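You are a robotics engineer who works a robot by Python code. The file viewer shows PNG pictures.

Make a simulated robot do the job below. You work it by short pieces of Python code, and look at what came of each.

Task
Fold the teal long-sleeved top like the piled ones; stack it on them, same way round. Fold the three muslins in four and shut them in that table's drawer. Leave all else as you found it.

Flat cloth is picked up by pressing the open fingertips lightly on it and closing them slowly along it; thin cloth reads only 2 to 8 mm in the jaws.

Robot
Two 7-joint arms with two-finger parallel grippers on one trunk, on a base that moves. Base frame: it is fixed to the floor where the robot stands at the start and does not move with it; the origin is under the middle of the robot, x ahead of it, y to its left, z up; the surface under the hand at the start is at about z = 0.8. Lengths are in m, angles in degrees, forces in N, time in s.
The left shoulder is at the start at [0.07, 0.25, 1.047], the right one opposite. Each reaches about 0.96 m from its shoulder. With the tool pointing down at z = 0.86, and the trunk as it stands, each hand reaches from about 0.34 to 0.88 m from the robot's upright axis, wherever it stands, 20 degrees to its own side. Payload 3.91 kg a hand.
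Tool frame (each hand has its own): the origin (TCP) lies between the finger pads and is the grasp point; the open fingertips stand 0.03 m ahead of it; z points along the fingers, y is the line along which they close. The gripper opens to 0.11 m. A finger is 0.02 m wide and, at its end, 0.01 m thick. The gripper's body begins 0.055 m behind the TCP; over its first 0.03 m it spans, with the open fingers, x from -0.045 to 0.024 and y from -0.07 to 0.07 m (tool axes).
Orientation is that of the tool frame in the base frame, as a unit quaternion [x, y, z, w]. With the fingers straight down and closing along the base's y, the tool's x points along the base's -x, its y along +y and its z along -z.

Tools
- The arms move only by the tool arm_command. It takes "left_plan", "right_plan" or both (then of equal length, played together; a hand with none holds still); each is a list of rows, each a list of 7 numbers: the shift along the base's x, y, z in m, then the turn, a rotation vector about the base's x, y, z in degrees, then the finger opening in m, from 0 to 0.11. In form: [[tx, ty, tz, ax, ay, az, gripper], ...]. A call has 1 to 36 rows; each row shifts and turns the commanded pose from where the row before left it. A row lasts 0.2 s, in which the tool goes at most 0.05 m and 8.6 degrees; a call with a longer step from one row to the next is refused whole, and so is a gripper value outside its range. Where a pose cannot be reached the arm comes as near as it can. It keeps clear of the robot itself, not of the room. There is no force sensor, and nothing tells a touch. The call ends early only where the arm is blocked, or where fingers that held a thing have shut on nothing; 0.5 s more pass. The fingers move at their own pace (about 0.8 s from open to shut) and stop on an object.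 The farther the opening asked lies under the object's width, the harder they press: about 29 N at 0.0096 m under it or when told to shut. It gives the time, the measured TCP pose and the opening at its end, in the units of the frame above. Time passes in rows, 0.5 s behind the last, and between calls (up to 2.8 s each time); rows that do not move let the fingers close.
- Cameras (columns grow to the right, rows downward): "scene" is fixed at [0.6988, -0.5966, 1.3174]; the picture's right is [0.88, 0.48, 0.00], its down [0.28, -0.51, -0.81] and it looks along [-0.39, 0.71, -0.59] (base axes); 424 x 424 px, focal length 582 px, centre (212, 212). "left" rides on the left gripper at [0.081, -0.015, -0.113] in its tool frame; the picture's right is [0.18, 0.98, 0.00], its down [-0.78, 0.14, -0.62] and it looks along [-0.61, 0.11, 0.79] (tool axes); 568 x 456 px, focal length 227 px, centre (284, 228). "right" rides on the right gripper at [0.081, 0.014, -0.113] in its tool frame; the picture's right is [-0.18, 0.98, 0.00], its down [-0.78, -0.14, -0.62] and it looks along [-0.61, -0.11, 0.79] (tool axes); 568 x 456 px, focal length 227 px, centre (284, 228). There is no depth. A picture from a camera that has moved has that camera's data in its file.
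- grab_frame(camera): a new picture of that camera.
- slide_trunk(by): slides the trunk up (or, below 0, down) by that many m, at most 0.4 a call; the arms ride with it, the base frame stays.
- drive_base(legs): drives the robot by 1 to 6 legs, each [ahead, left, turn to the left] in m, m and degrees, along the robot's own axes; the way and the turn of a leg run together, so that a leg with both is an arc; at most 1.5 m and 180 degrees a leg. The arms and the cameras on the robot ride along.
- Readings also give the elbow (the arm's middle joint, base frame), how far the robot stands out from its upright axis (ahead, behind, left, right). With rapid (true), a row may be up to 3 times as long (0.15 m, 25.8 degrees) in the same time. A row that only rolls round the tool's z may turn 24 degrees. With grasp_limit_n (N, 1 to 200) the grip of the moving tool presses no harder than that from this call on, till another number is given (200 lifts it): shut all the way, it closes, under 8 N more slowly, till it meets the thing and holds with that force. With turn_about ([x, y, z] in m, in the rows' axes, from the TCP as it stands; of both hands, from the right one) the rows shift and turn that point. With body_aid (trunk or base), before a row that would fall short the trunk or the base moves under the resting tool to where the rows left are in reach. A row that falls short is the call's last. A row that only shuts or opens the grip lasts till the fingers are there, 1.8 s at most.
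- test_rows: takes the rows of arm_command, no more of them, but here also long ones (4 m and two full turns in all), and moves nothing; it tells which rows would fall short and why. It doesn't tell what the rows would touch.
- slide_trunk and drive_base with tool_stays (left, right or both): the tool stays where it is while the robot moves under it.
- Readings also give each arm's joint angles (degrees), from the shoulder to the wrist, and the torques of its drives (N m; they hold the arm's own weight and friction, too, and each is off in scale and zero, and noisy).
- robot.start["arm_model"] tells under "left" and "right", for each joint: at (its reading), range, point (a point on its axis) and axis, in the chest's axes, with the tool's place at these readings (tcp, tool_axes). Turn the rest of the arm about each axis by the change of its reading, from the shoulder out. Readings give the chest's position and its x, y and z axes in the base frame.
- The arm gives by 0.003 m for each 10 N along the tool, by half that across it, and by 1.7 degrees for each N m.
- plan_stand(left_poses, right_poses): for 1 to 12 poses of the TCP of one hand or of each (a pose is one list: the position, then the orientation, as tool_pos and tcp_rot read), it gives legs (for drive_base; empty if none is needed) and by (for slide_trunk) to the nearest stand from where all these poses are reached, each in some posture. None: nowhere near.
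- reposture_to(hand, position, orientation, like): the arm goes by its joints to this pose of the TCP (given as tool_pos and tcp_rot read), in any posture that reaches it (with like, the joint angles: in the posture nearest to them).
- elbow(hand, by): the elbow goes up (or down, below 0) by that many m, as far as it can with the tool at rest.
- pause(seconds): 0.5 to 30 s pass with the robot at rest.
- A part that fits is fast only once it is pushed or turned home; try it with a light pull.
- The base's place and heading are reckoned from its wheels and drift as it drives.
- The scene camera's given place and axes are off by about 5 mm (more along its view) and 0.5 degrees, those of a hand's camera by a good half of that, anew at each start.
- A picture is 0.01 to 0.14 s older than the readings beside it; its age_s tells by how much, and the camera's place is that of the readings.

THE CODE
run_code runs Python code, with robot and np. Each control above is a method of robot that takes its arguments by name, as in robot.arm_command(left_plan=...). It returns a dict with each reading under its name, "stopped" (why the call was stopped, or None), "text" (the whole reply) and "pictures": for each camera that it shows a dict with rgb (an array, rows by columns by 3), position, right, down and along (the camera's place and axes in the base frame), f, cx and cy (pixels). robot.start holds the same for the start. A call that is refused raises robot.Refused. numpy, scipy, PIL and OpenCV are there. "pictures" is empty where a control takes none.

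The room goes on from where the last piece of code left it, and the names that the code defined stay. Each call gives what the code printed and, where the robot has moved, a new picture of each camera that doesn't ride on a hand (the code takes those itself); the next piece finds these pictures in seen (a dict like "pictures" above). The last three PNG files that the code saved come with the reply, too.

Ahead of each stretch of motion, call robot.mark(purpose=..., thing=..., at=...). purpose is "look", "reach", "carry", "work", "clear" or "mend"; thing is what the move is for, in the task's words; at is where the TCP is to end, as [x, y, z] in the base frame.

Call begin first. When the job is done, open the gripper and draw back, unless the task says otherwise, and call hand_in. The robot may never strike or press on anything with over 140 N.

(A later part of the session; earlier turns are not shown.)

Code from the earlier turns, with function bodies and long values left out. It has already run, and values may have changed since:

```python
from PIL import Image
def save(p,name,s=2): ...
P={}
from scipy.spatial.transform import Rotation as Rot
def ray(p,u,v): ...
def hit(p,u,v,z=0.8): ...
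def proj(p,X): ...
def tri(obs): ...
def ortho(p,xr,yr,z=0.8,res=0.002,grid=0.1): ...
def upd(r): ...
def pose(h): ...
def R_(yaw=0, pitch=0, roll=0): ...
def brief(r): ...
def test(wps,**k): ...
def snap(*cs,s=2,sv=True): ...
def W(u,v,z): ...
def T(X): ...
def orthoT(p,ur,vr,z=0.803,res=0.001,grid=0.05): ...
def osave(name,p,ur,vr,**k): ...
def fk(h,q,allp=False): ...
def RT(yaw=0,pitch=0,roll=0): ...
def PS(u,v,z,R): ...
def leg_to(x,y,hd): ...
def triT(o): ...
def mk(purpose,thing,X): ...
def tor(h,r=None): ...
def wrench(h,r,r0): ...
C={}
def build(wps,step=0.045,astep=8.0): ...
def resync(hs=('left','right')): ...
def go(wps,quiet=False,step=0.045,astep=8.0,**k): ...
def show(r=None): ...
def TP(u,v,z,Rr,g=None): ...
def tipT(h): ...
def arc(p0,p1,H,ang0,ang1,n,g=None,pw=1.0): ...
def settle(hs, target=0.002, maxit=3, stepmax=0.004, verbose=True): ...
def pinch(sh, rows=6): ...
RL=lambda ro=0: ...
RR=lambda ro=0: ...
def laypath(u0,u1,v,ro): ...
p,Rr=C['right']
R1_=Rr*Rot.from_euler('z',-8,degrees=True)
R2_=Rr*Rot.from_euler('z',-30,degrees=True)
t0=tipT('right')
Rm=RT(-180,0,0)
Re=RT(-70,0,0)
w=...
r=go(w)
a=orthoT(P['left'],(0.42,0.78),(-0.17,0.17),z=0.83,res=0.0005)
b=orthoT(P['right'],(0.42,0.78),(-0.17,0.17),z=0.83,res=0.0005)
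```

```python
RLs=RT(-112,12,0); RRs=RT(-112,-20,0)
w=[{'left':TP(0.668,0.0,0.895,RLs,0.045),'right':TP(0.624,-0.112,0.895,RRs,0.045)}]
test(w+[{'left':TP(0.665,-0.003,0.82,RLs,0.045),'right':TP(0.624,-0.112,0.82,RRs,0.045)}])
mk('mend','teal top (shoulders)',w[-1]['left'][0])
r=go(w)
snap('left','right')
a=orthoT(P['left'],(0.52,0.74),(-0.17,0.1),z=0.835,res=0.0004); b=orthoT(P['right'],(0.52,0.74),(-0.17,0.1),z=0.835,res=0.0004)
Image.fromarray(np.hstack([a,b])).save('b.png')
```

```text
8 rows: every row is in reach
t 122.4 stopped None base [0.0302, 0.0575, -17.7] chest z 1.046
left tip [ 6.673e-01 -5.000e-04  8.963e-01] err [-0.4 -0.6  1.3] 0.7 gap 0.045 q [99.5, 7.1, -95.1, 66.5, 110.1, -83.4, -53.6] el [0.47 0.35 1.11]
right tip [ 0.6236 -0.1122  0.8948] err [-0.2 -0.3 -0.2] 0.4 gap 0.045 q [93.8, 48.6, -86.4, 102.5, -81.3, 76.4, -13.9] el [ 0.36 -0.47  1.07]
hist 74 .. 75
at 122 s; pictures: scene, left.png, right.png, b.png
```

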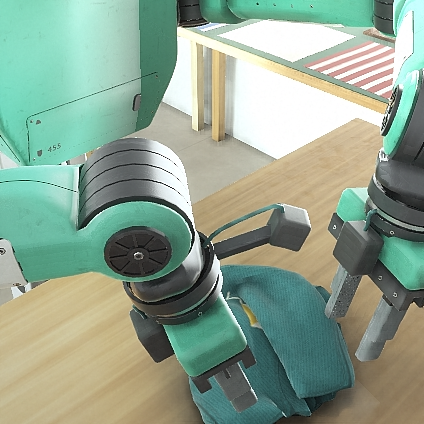

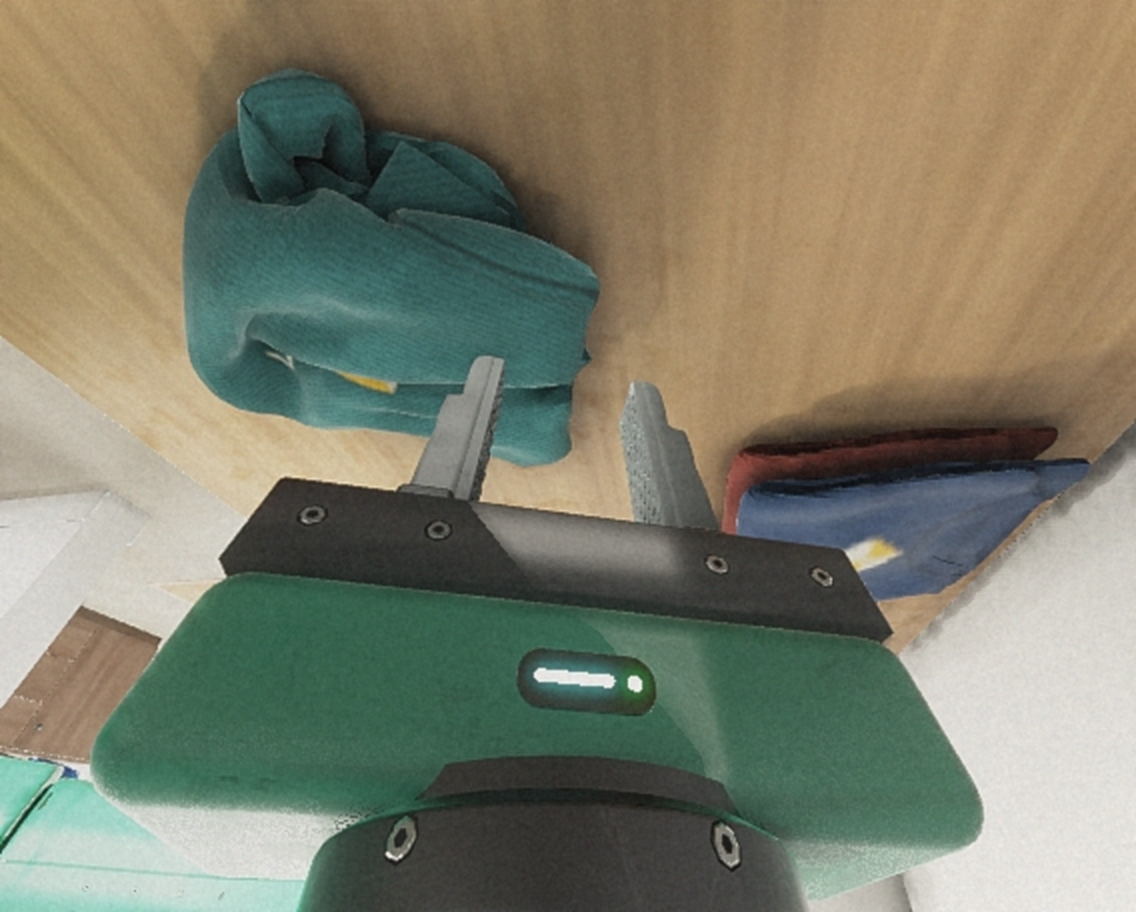

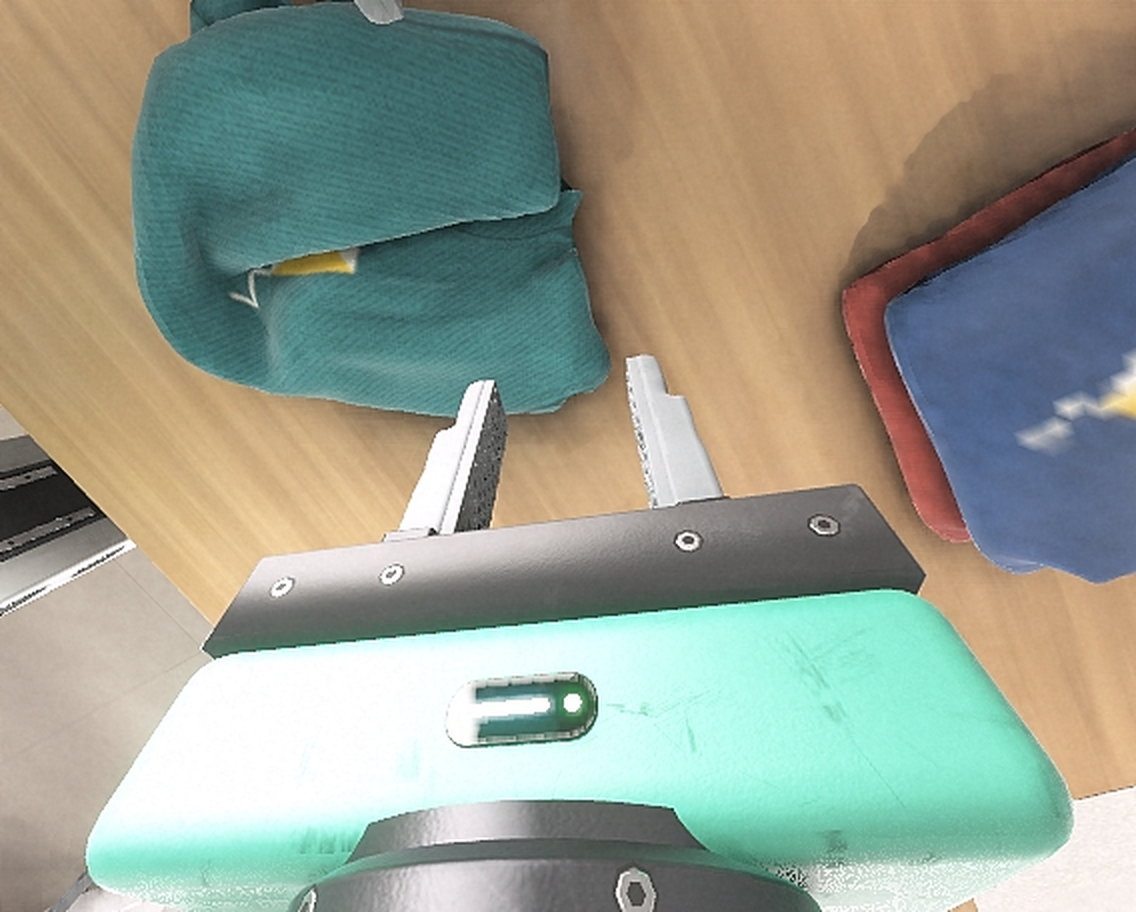

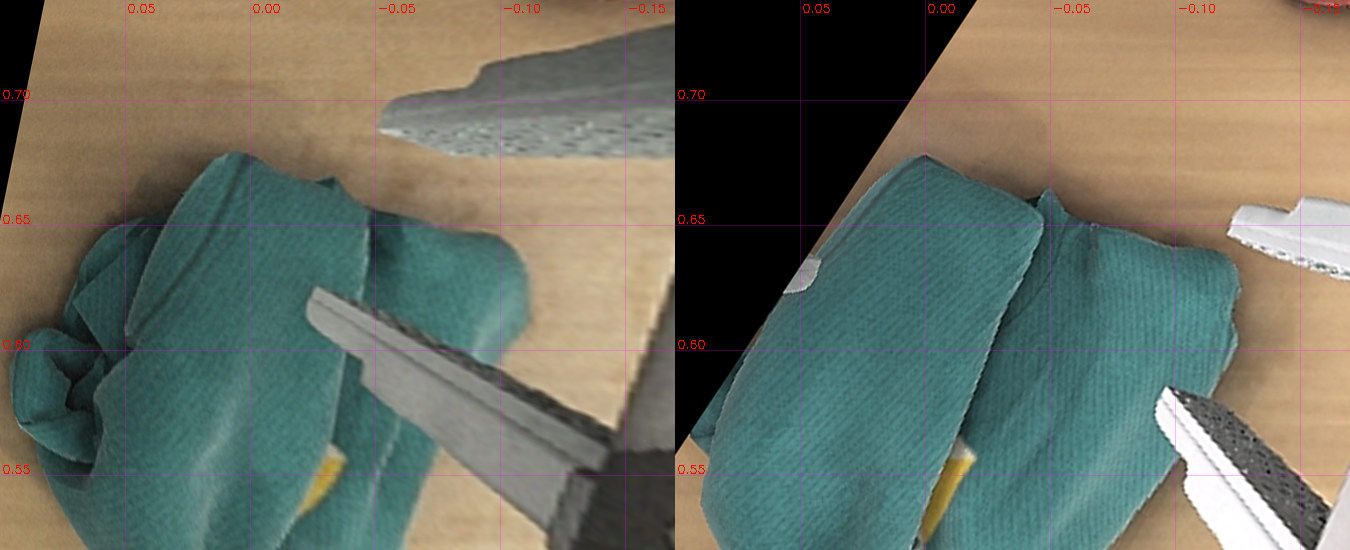

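```python
w=[{'left':TP(0.6625,-0.001,0.85,RLs,0.042),'right':TP(0.629,-0.108,0.845,RRs,0.042),'step':0.025},
   {'left':TP(0.6625,-0.001,0.818,RLs,0.042),'right':TP(0.629,-0.108,0.814,RRs,0.042),'n':3}]
r=go(w)
r=pinch({'left':(-0.008,0.003,0),'right':(-0.008,0.003,0)},rows=7)
if min(r['left_finger_gap'],r['right_finger_gap'])>0.002:
    r=go([{'left':TP(0.655,0.05,0.91,RT(-102,10,3)),'right':TP(0.63,-0.115,0.91,RT(-102,-14,3)),'step':0.02}])
snap('left','right');snap('scene',s=2)
```

```text
t 124.0 stopped None base [0.0302, 0.0575, -17.7] chest z 1.0467
left tip [ 0.6626 -0.002   0.8195] err [ 0.4 -1.   1.5] 0.6 gap 0.0422 q [93.8, 7.6, -97.9, 68.7, 106.0, -77.4, -53.0] el [0.48 0.35 1.07]
right tip [ 0.6291 -0.1084  0.8137] err [ 0.3 -0.5 -0.3] 0.5 gap 0.042 q [87.6, 47.9, -90.2, 101.8, -86.8, 69.0, -14.8] el [ 0.37 -0.47  1.03]
t 126.2 stopped None base [0.0302, 0.0575, -17.7] chest z 1.0466
left tip [6.537e-01 8.000e-04 8.194e-01] err [-0.5 -1.3  1.4] 0.7 gap 0.0036 q [93.9, 8.6, -97.8, 71.1, 105.7, -77.2, -51.7] el [0.48 0.36 1.07]
right tip [ 0.6203 -0.1052  0.8141] err [-0.5 -0.2  0.1] 0.4 gap 0.004 q [87.5, 48.3, -90.2, 103.6, -87.4, 69.0, -13.3] el [ 0.36 -0.47  1.04]
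t 128.0 stopped None base [0.0302, 0.0575, -17.7] chest z 1.046
left tip [0.6546 0.0493 0.9111] err [ 0.  -0.6  1.1] 0.8 gap 0.0036 q [102.8, 15.9, -96.7, 79.2, 107.4, -79.8, -40.5] el [0.46 0.41 1.13]
right tip [ 0.63   -0.1157  0.9086] err [ 0.1 -0.7 -1.4] 0.3 gap 0.004 q [97.0, 45.4, -87.7, 99.5, -81.0, 82.3, -23.7] el [ 0.38 -0.45  1.08]
hist 76 .. 77
hist 78 .. 78
at 129 s; pictures: scene, left.png, right.png, scene.png
```

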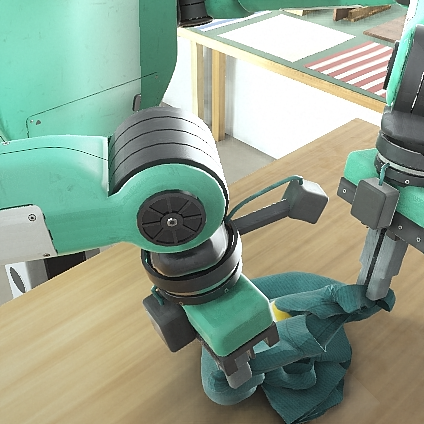

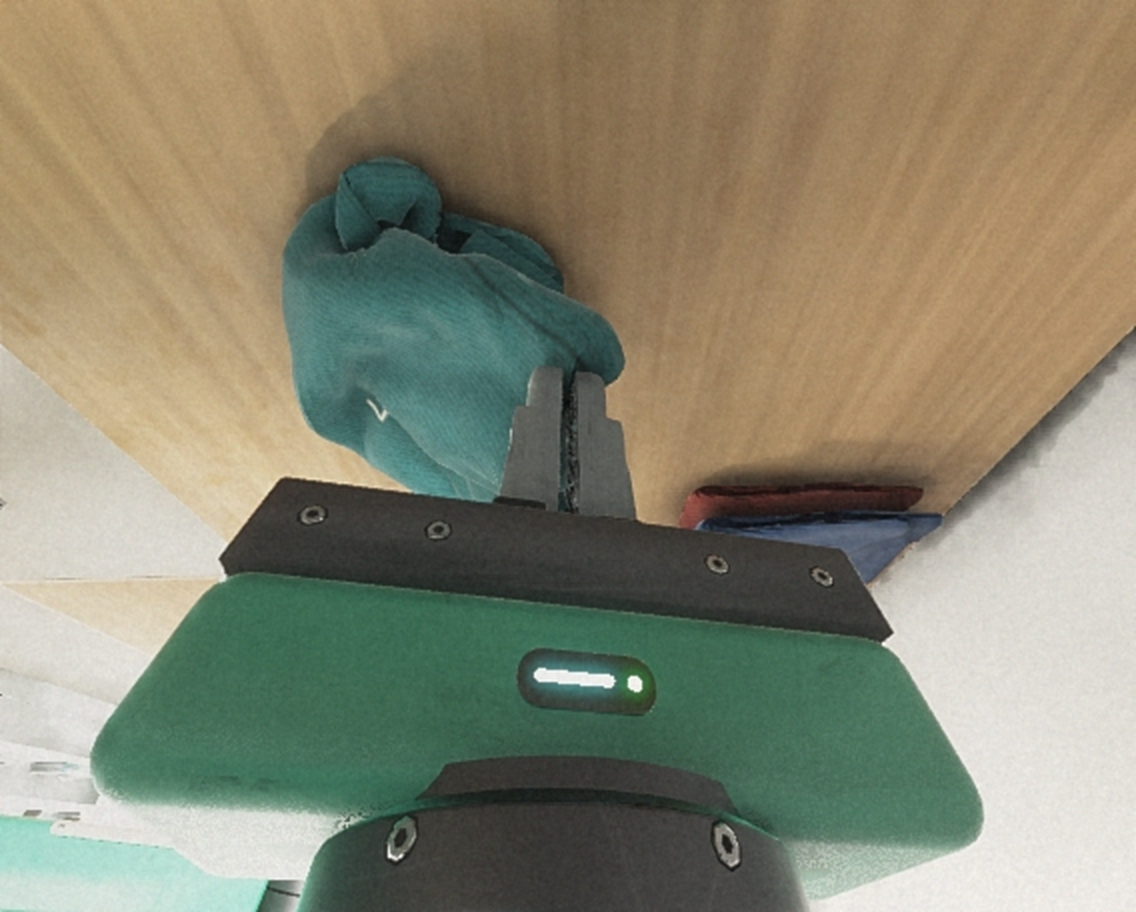

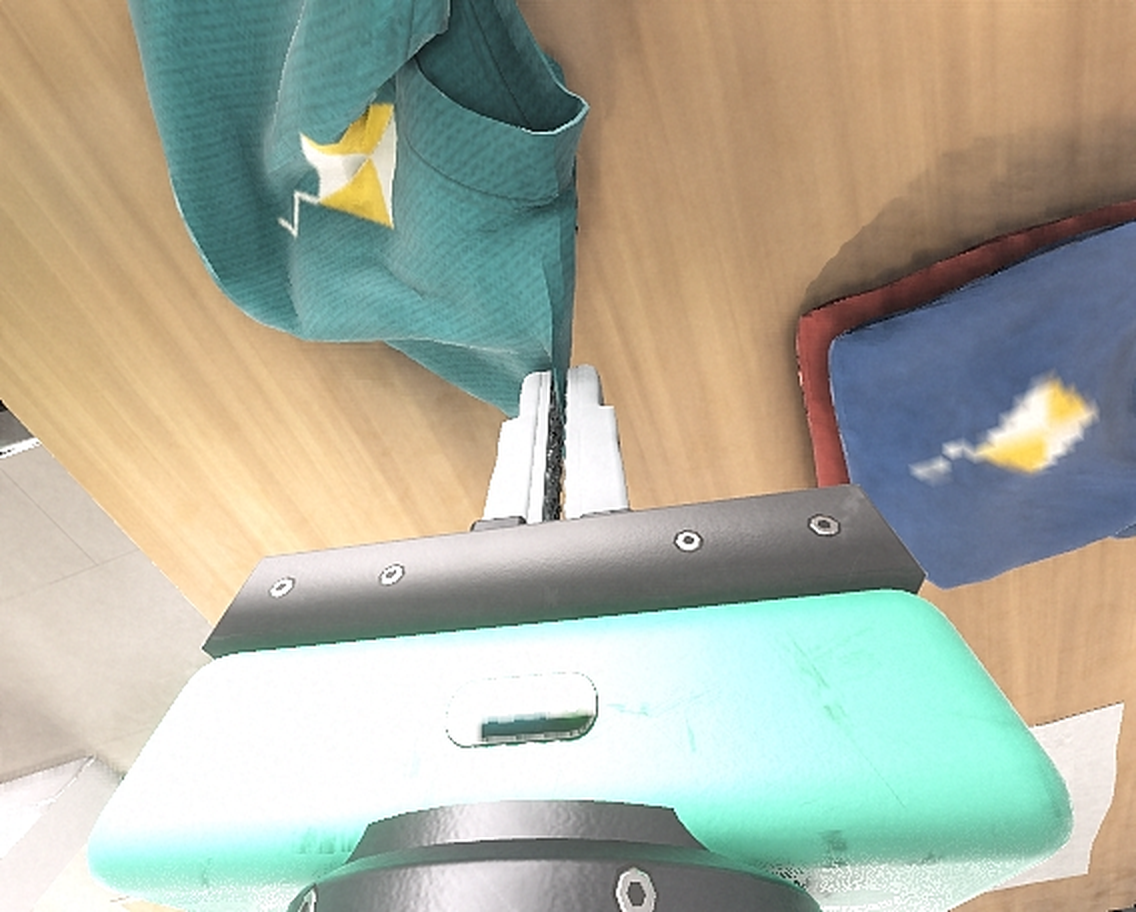

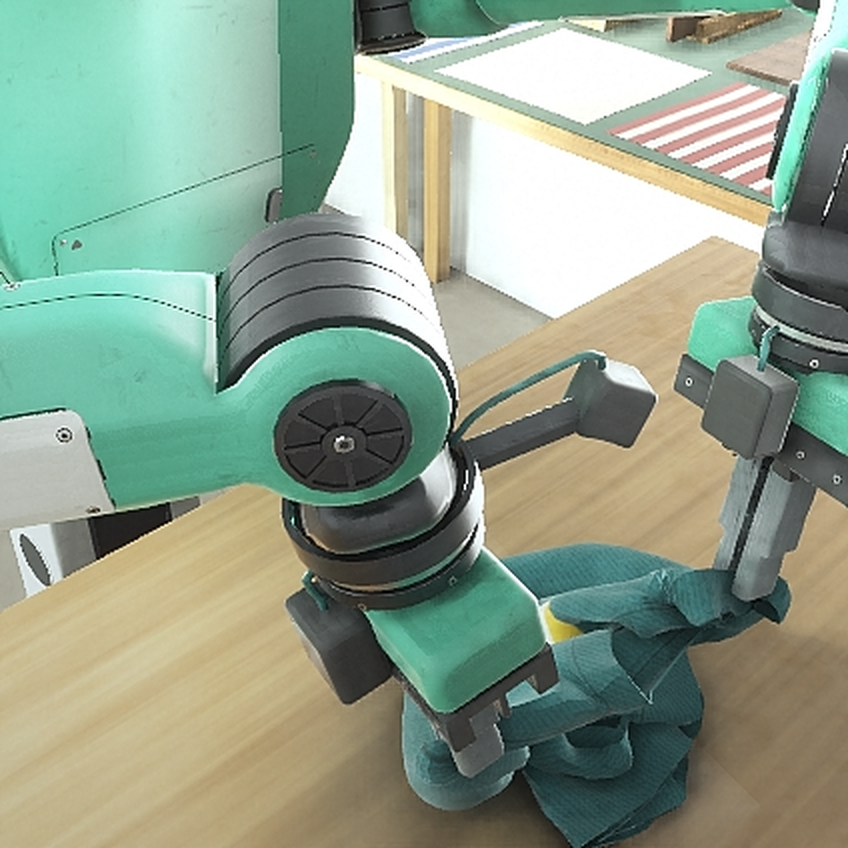

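```python
w=[{'left':TP(0.64,0.125,1.02,RT(-92,8,10)),'right':TP(0.635,-0.10,1.02,RT(-92,-10,10)),'step':0.025},
   {'left':TP(0.64,0.195,1.15,RT(-90,8,22)),'right':TP(0.64,-0.055,1.15,RT(-90,-8,22)),'step':0.03},
   {'left':TP(0.65,0.215,1.25,RT(-90,8,32)),'right':TP(0.65,-0.04,1.25,RT(-90,-8,32)),'step':0.03}]
t=test(w)
if 'every row' in t['text']:
    mk('mend','teal top (hang it out)',w[-1]['left'][0])
    r=go(w)
    snap('left','right');snap('scene',s=2)
```

```text
15 rows: every row is in reach
t 132.4 stopped None base [0.0302, 0.0575, -17.7] chest z 1.0454
left tip [0.6498 0.2149 1.2516] err [ 0.2 -0.   1.8] 0.8 gap 0.0032 q [130.3, 32.7, -88.9, 82.8, 102.1, -90.3, -39.4] el [0.34 0.52 1.27]
right tip [ 0.65   -0.0388  1.2485] err [-0.1  1.3 -1.5] 0.2 gap 0.0038 q [123.7, 28.1, -78.6, 82.8, -85.9, 95.8, -34.2] el [ 0.38 -0.35  1.25]
hist 79 .. 80
hist 81 .. 81
at 134 s; pictures: scene, left.png, right.png, scene.png
```

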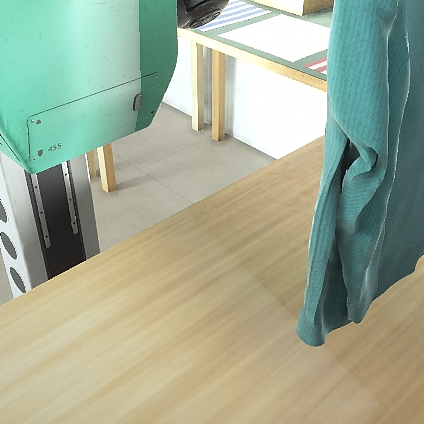

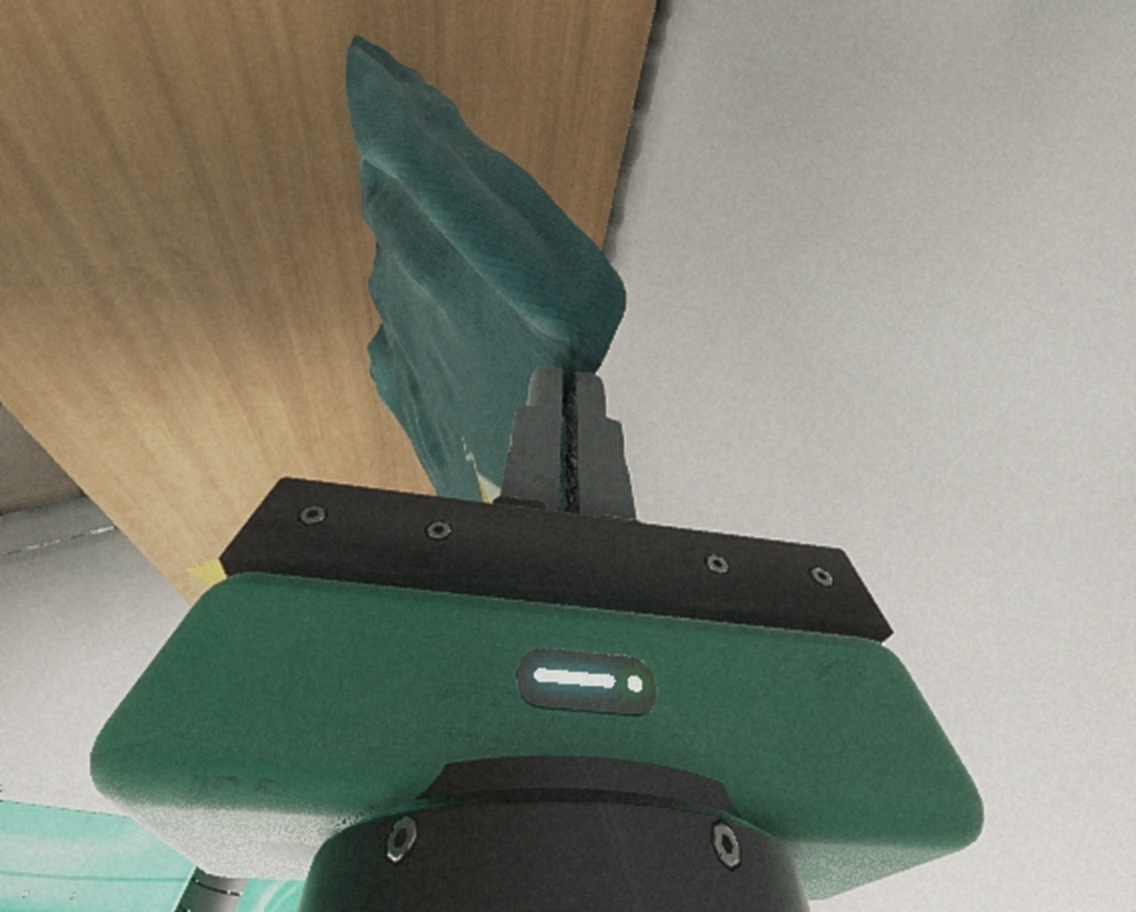

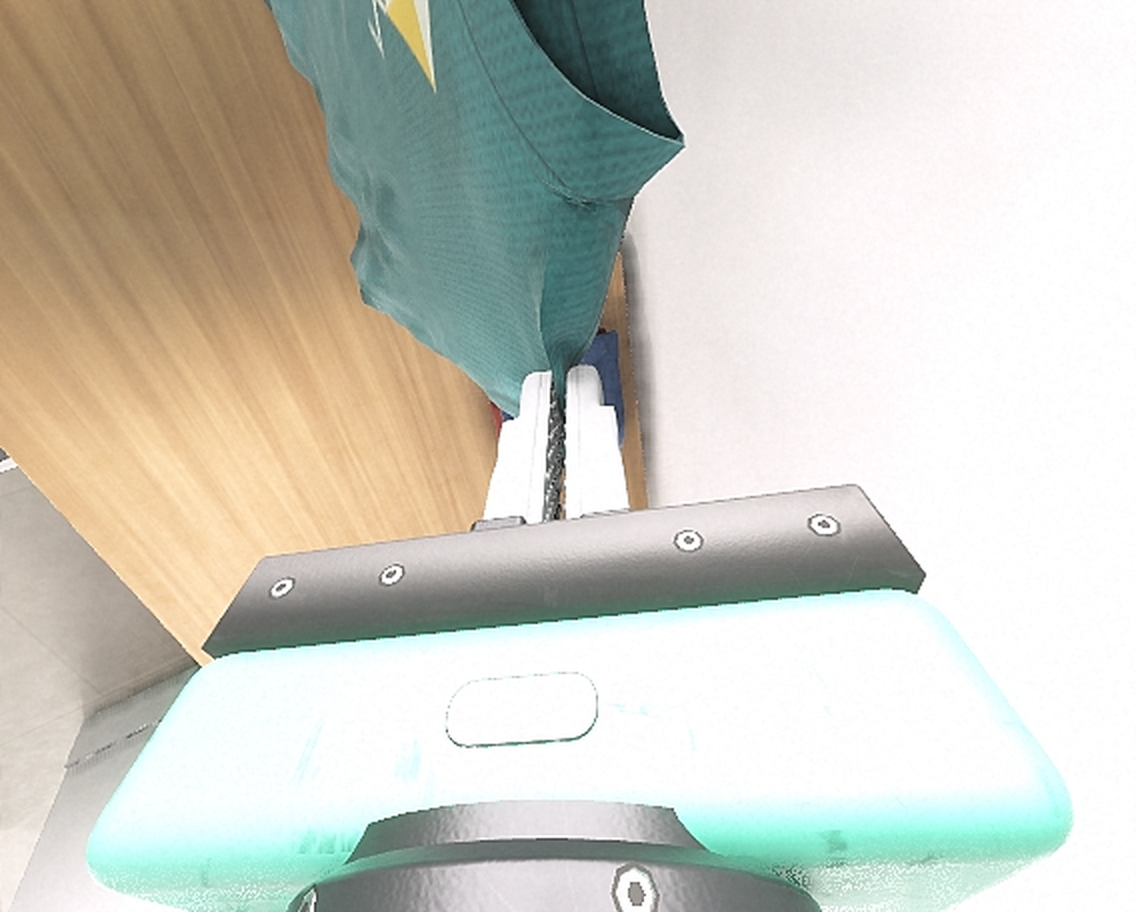

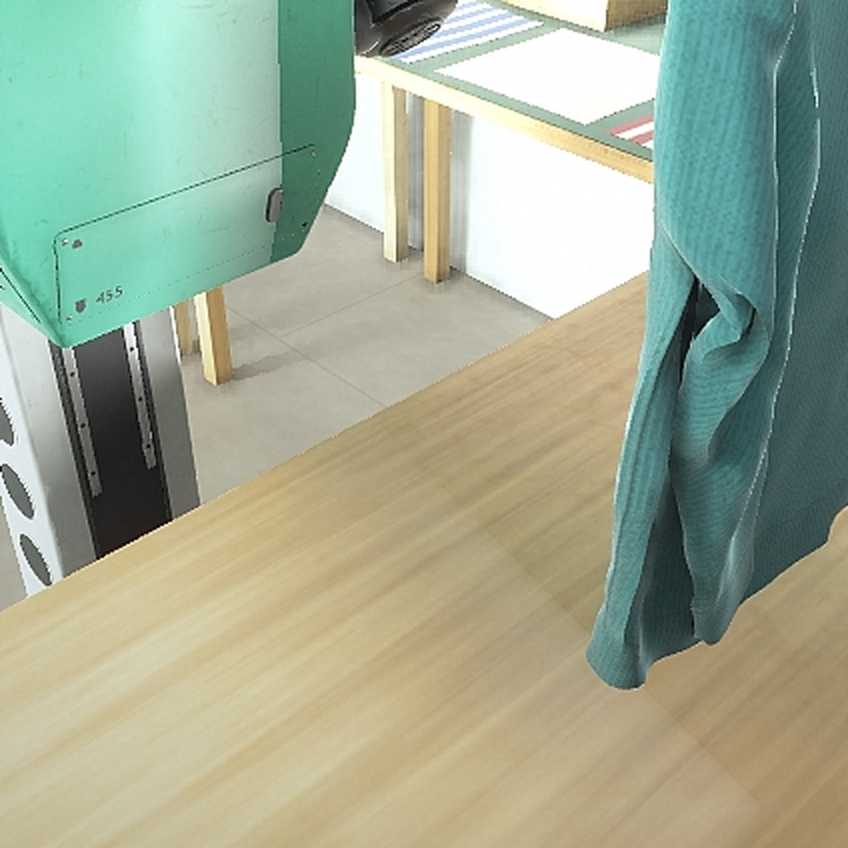

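```python
def both(u,z,ro,vl=0.215,vr=-0.04,pl=8,pr=-8,g=None,**k):
    d={'left':TP(u,vl,z,RT(-90,pl,ro),g),'right':TP(u,vr,z,RT(-90,pr,ro),g)}; d.update(k); return d
w=[both(0.83,1.225,42,step=0.03),both(0.83,1.225,42,n=2),both(0.79,1.18,40,step=0.03),both(0.62,1.02,30,step=0.03),both(0.44,0.86,14,step=0.03),both(0.395,0.822,8,step=0.02)]
t=test(w)
if 'every row' in t['text']:
    mk('mend','teal top (lay it out)',w[-1]['left'][0])
    r=go(w)
    snap('left','right');snap('scene',s=3)
```

```text
29 rows: every row is in reach
t 142.6 stopped None base [0.0302, 0.0575, -17.7] chest z 1.0457
left tip [0.3944 0.2151 0.824 ] err [-0.4  0.1  2. ] 0.4 gap 0.0032 q [105.2, 49.5, -107.3, 141.7, 83.5, -70.8, 1.7] el [0.34 0.61 1.11]
right tip [ 0.3941 -0.0385  0.8216] err [-1.   1.5 -0.4] 0.3 gap 0.0038 q [94.0, 42.6, -95.6, 140.2, -99.9, 78.9, 8.3] el [ 0.39 -0.44  1.07]
hist 82 .. 83
hist 84 .. 84
at 143 s; pictures: scene, left.png, right.png, scene.png
```

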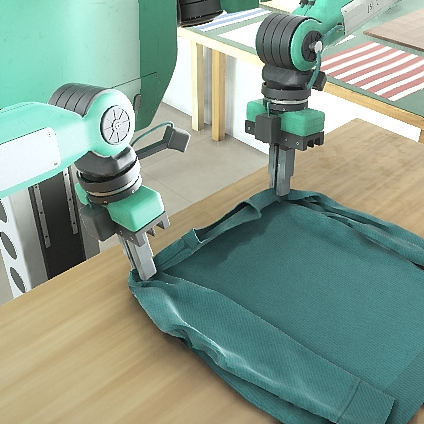

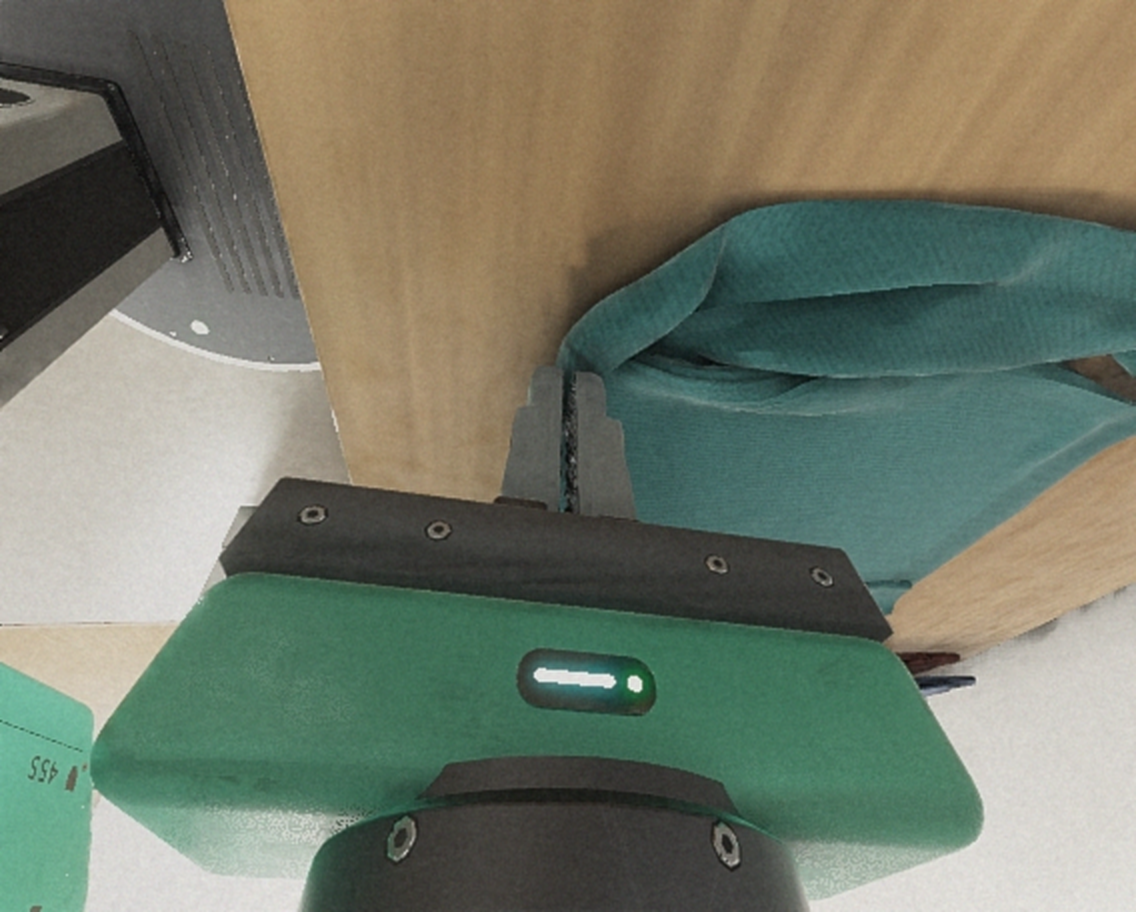

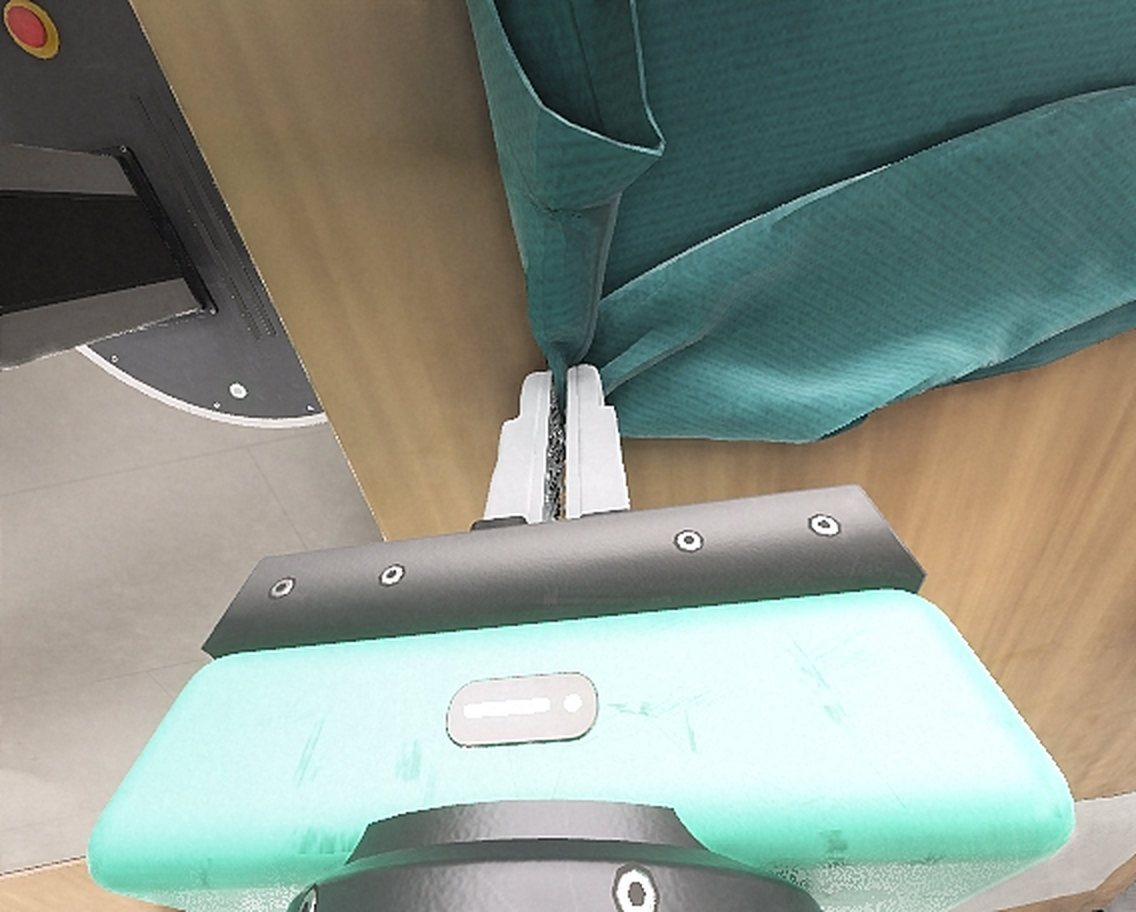

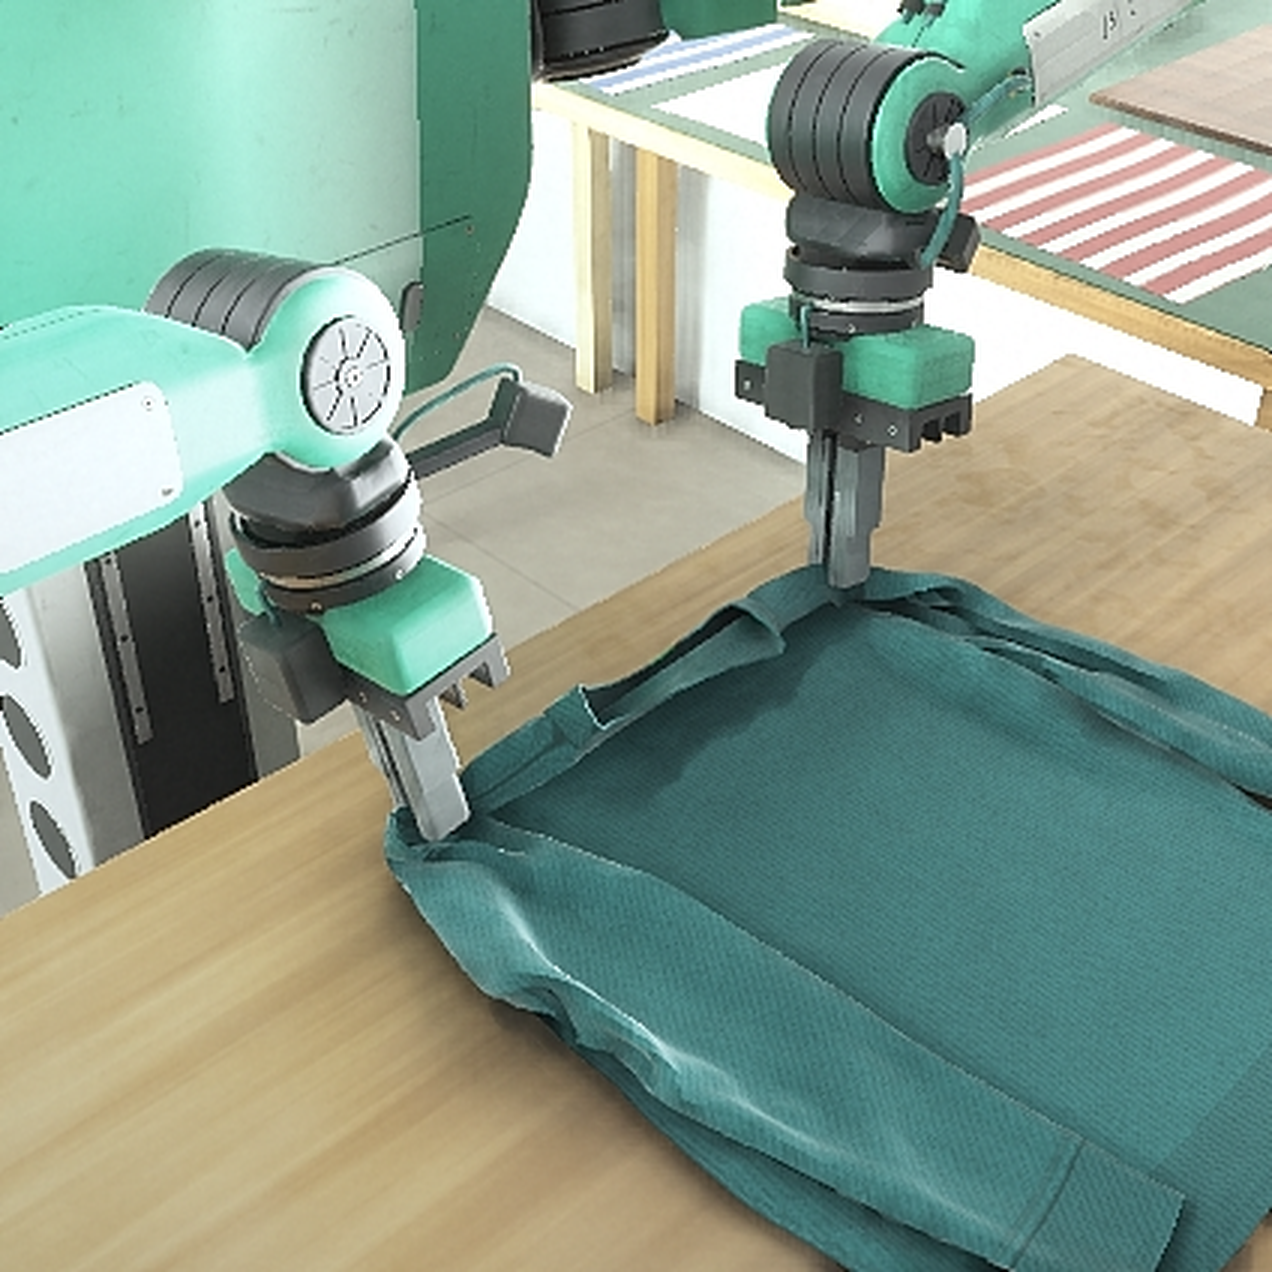

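```python
w=[both(0.393,0.811,9,n=2),both(0.393,0.813,9,g=0.028,n=3),both(0.388,0.87,5,g=0.032,step=0.025),
   {'left':TP(0.44,0.17,1.06,RT(-15,5,0),0.05),'right':TP(0.60,-0.08,1.04,RT(-15,0,0),0.05)}]
t=test(w)
if 'every row' in t['text']:
    mk('clear','teal top',w[-1]['left'][0])
    r=go(w)
    snap('left','right');snap('scene',sv=False)
    a=orthoT(P['left'],(0.3,0.87),(-0.15,0.35),z=0.815,res=0.0007); b=orthoT(P['right'],(0.3,0.87),(-0.15,0.35),z=0.815,res=0.0007)
    Image.fromarray(np.hstack([a,b])).save('b.png')
```

```text
18 rows: every row is in reach
t 152.1 stopped None base [0.0302, 0.0575, -17.7] chest z 1.0467
left tip [0.4402 0.1696 1.0616] err [ 0.3 -0.3  1.6] 0.4 gap 0.0507 q [131.8, 35.9, -97.9, 117.3, 123.1, -87.8, 64.0] el [0.33 0.54 1.27]
right tip [ 0.6002 -0.0793  1.0387] err [ 0.2  0.9 -1.3] 0.4 gap 0.0507 q [111.2, 33.0, -87.9, 91.4, -71.9, 103.1, -104.0] el [ 0.41 -0.38  1.17]
hist 85 .. 86
hist 87 .. 87
at 152 s; pictures: scene, left.png, right.png, b.png
```

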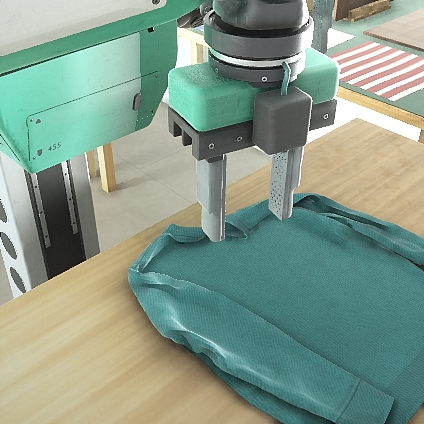

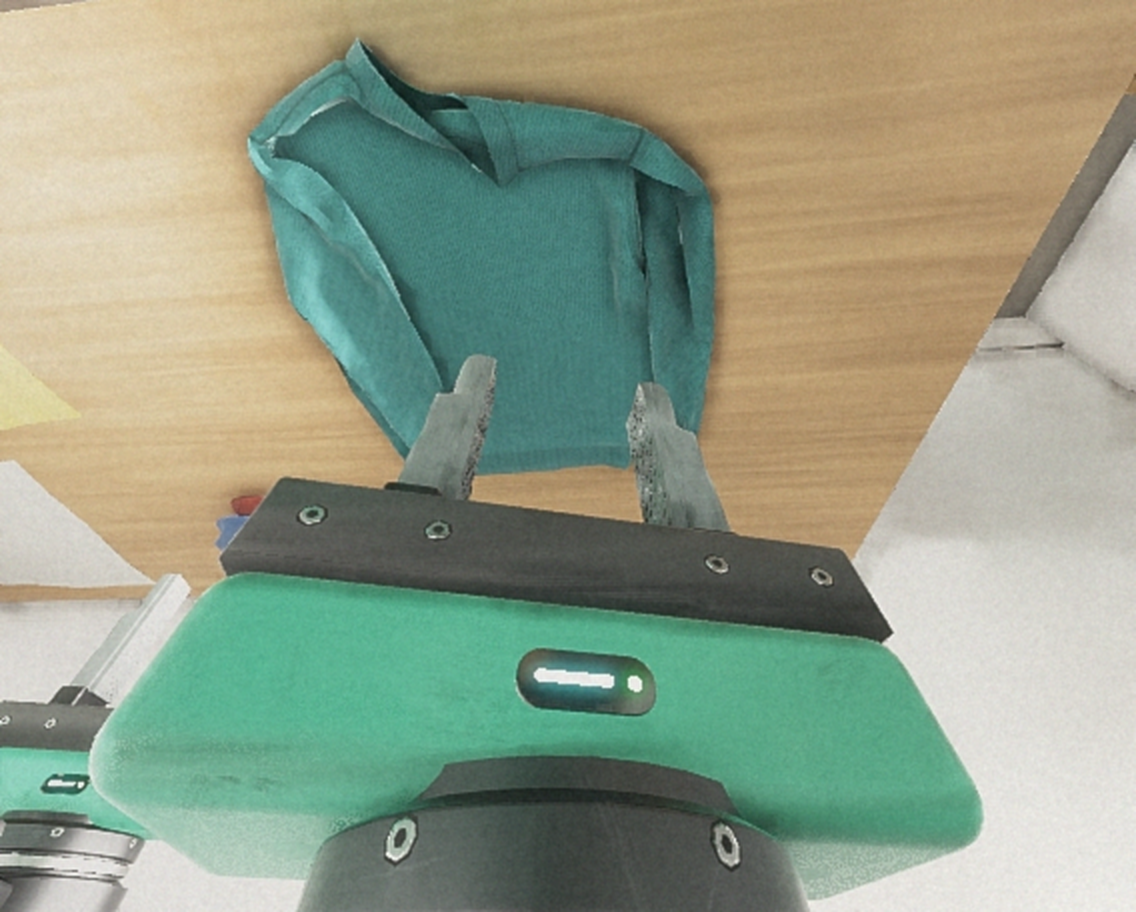

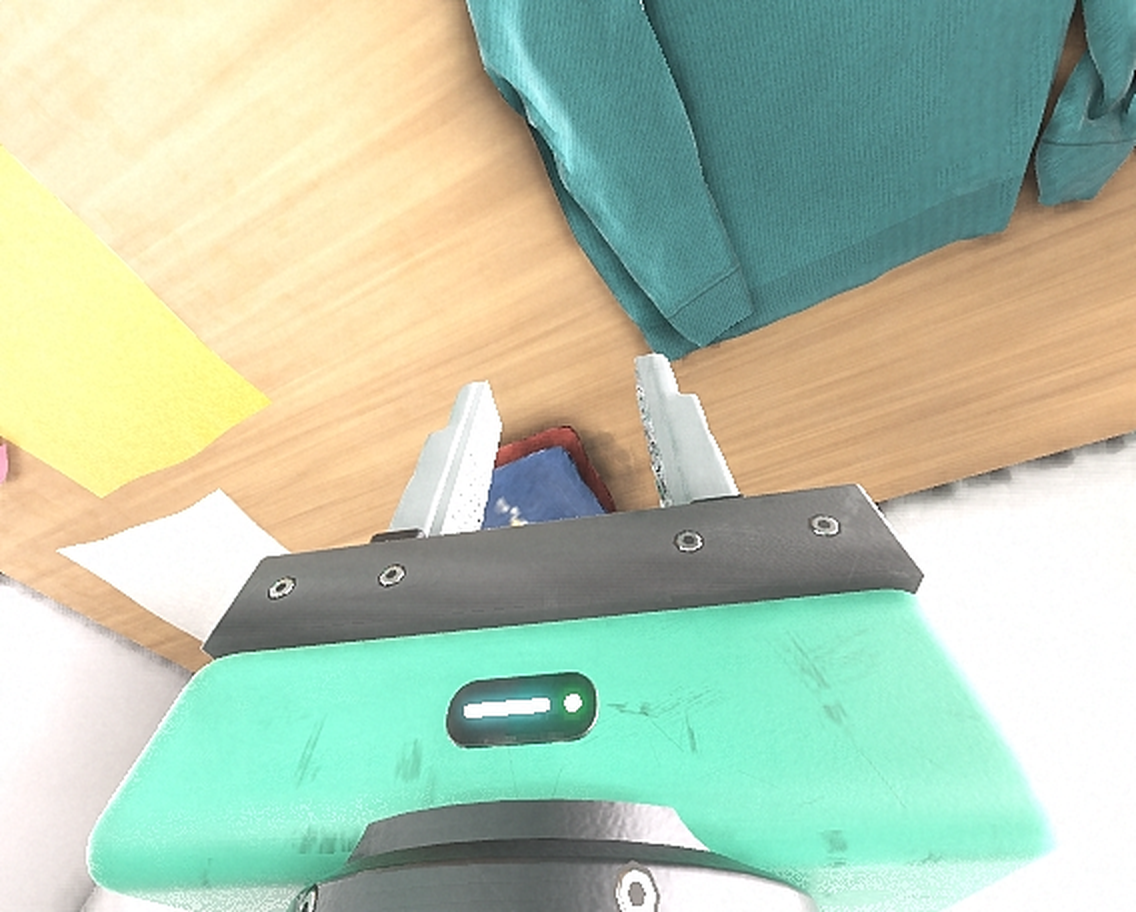

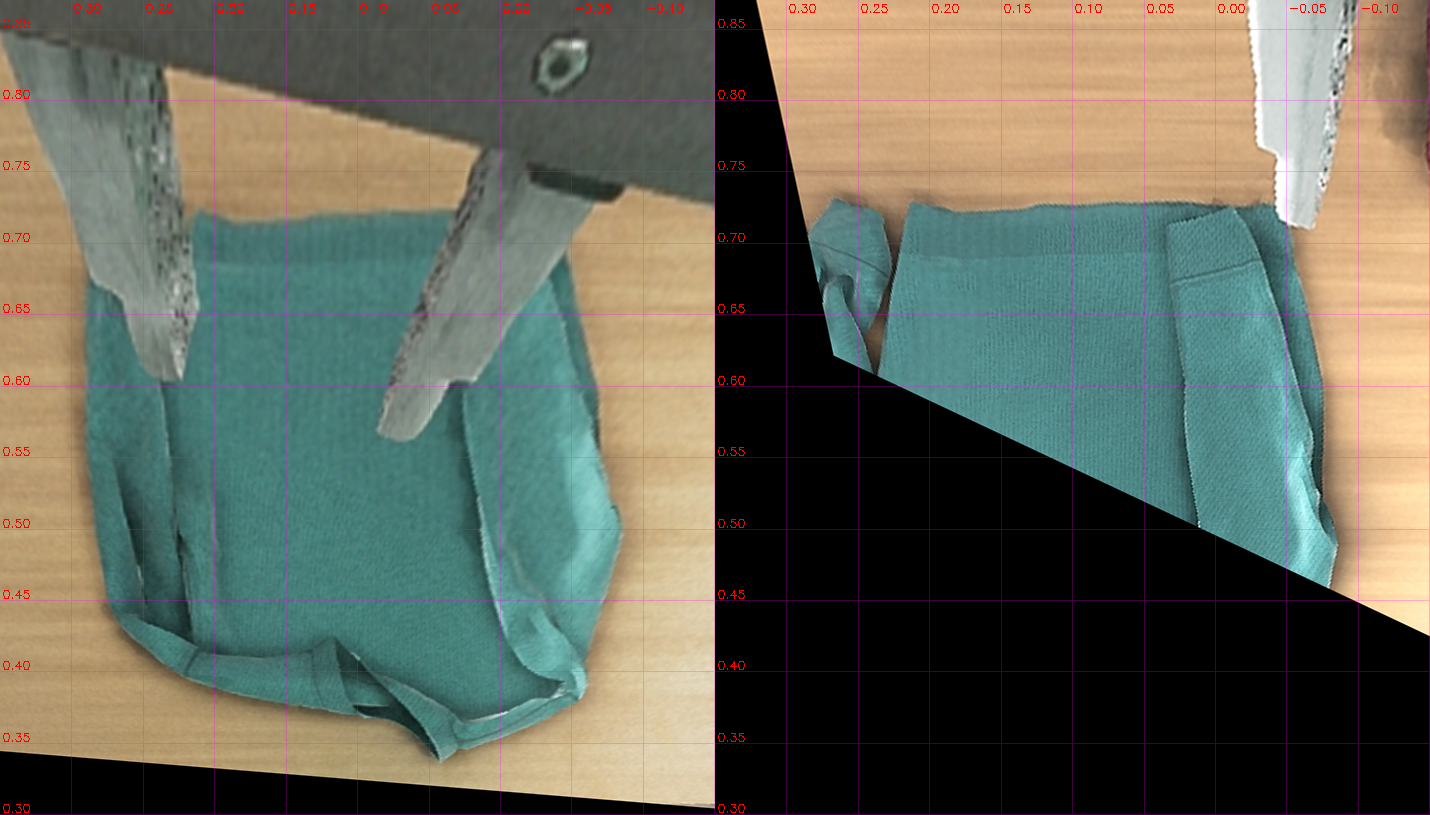

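```python
Image.fromarray(P['scene']['rgb'][170:350,110:330]).resize((1100,900),Image.BICUBIC).save('a.png')
print('neck L',triT([(P['left'],500/2,185/2),(P['scene'],247,238)]))
print('neck R',triT([(P['left'],358/2,38/2),(P['scene'],171,223)]))
print('cuff R',triT([(P['right'],752/2,314/2),(P['scene'],395,398)]))
osave('b.png',P['left'],(0.3,0.58),(-0.12,0.32),z=0.82,res=0.0004)
```

```text
neck L (array([0.4228, 0.1165, 0.8153]), [array([-0., -0.]), array([ 0.1, -0. ])])
neck R (array([0.3383, 0.0491, 0.8303]), [array([1.3, 1.3]), array([-1.1, -0.3])])
cuff R (array([0.7099, 0.0312, 0.823 ]), [array([0.3, 0.1]), array([-0.4,  0.1])])
at 152 s; pictures: a.png, b.png
```

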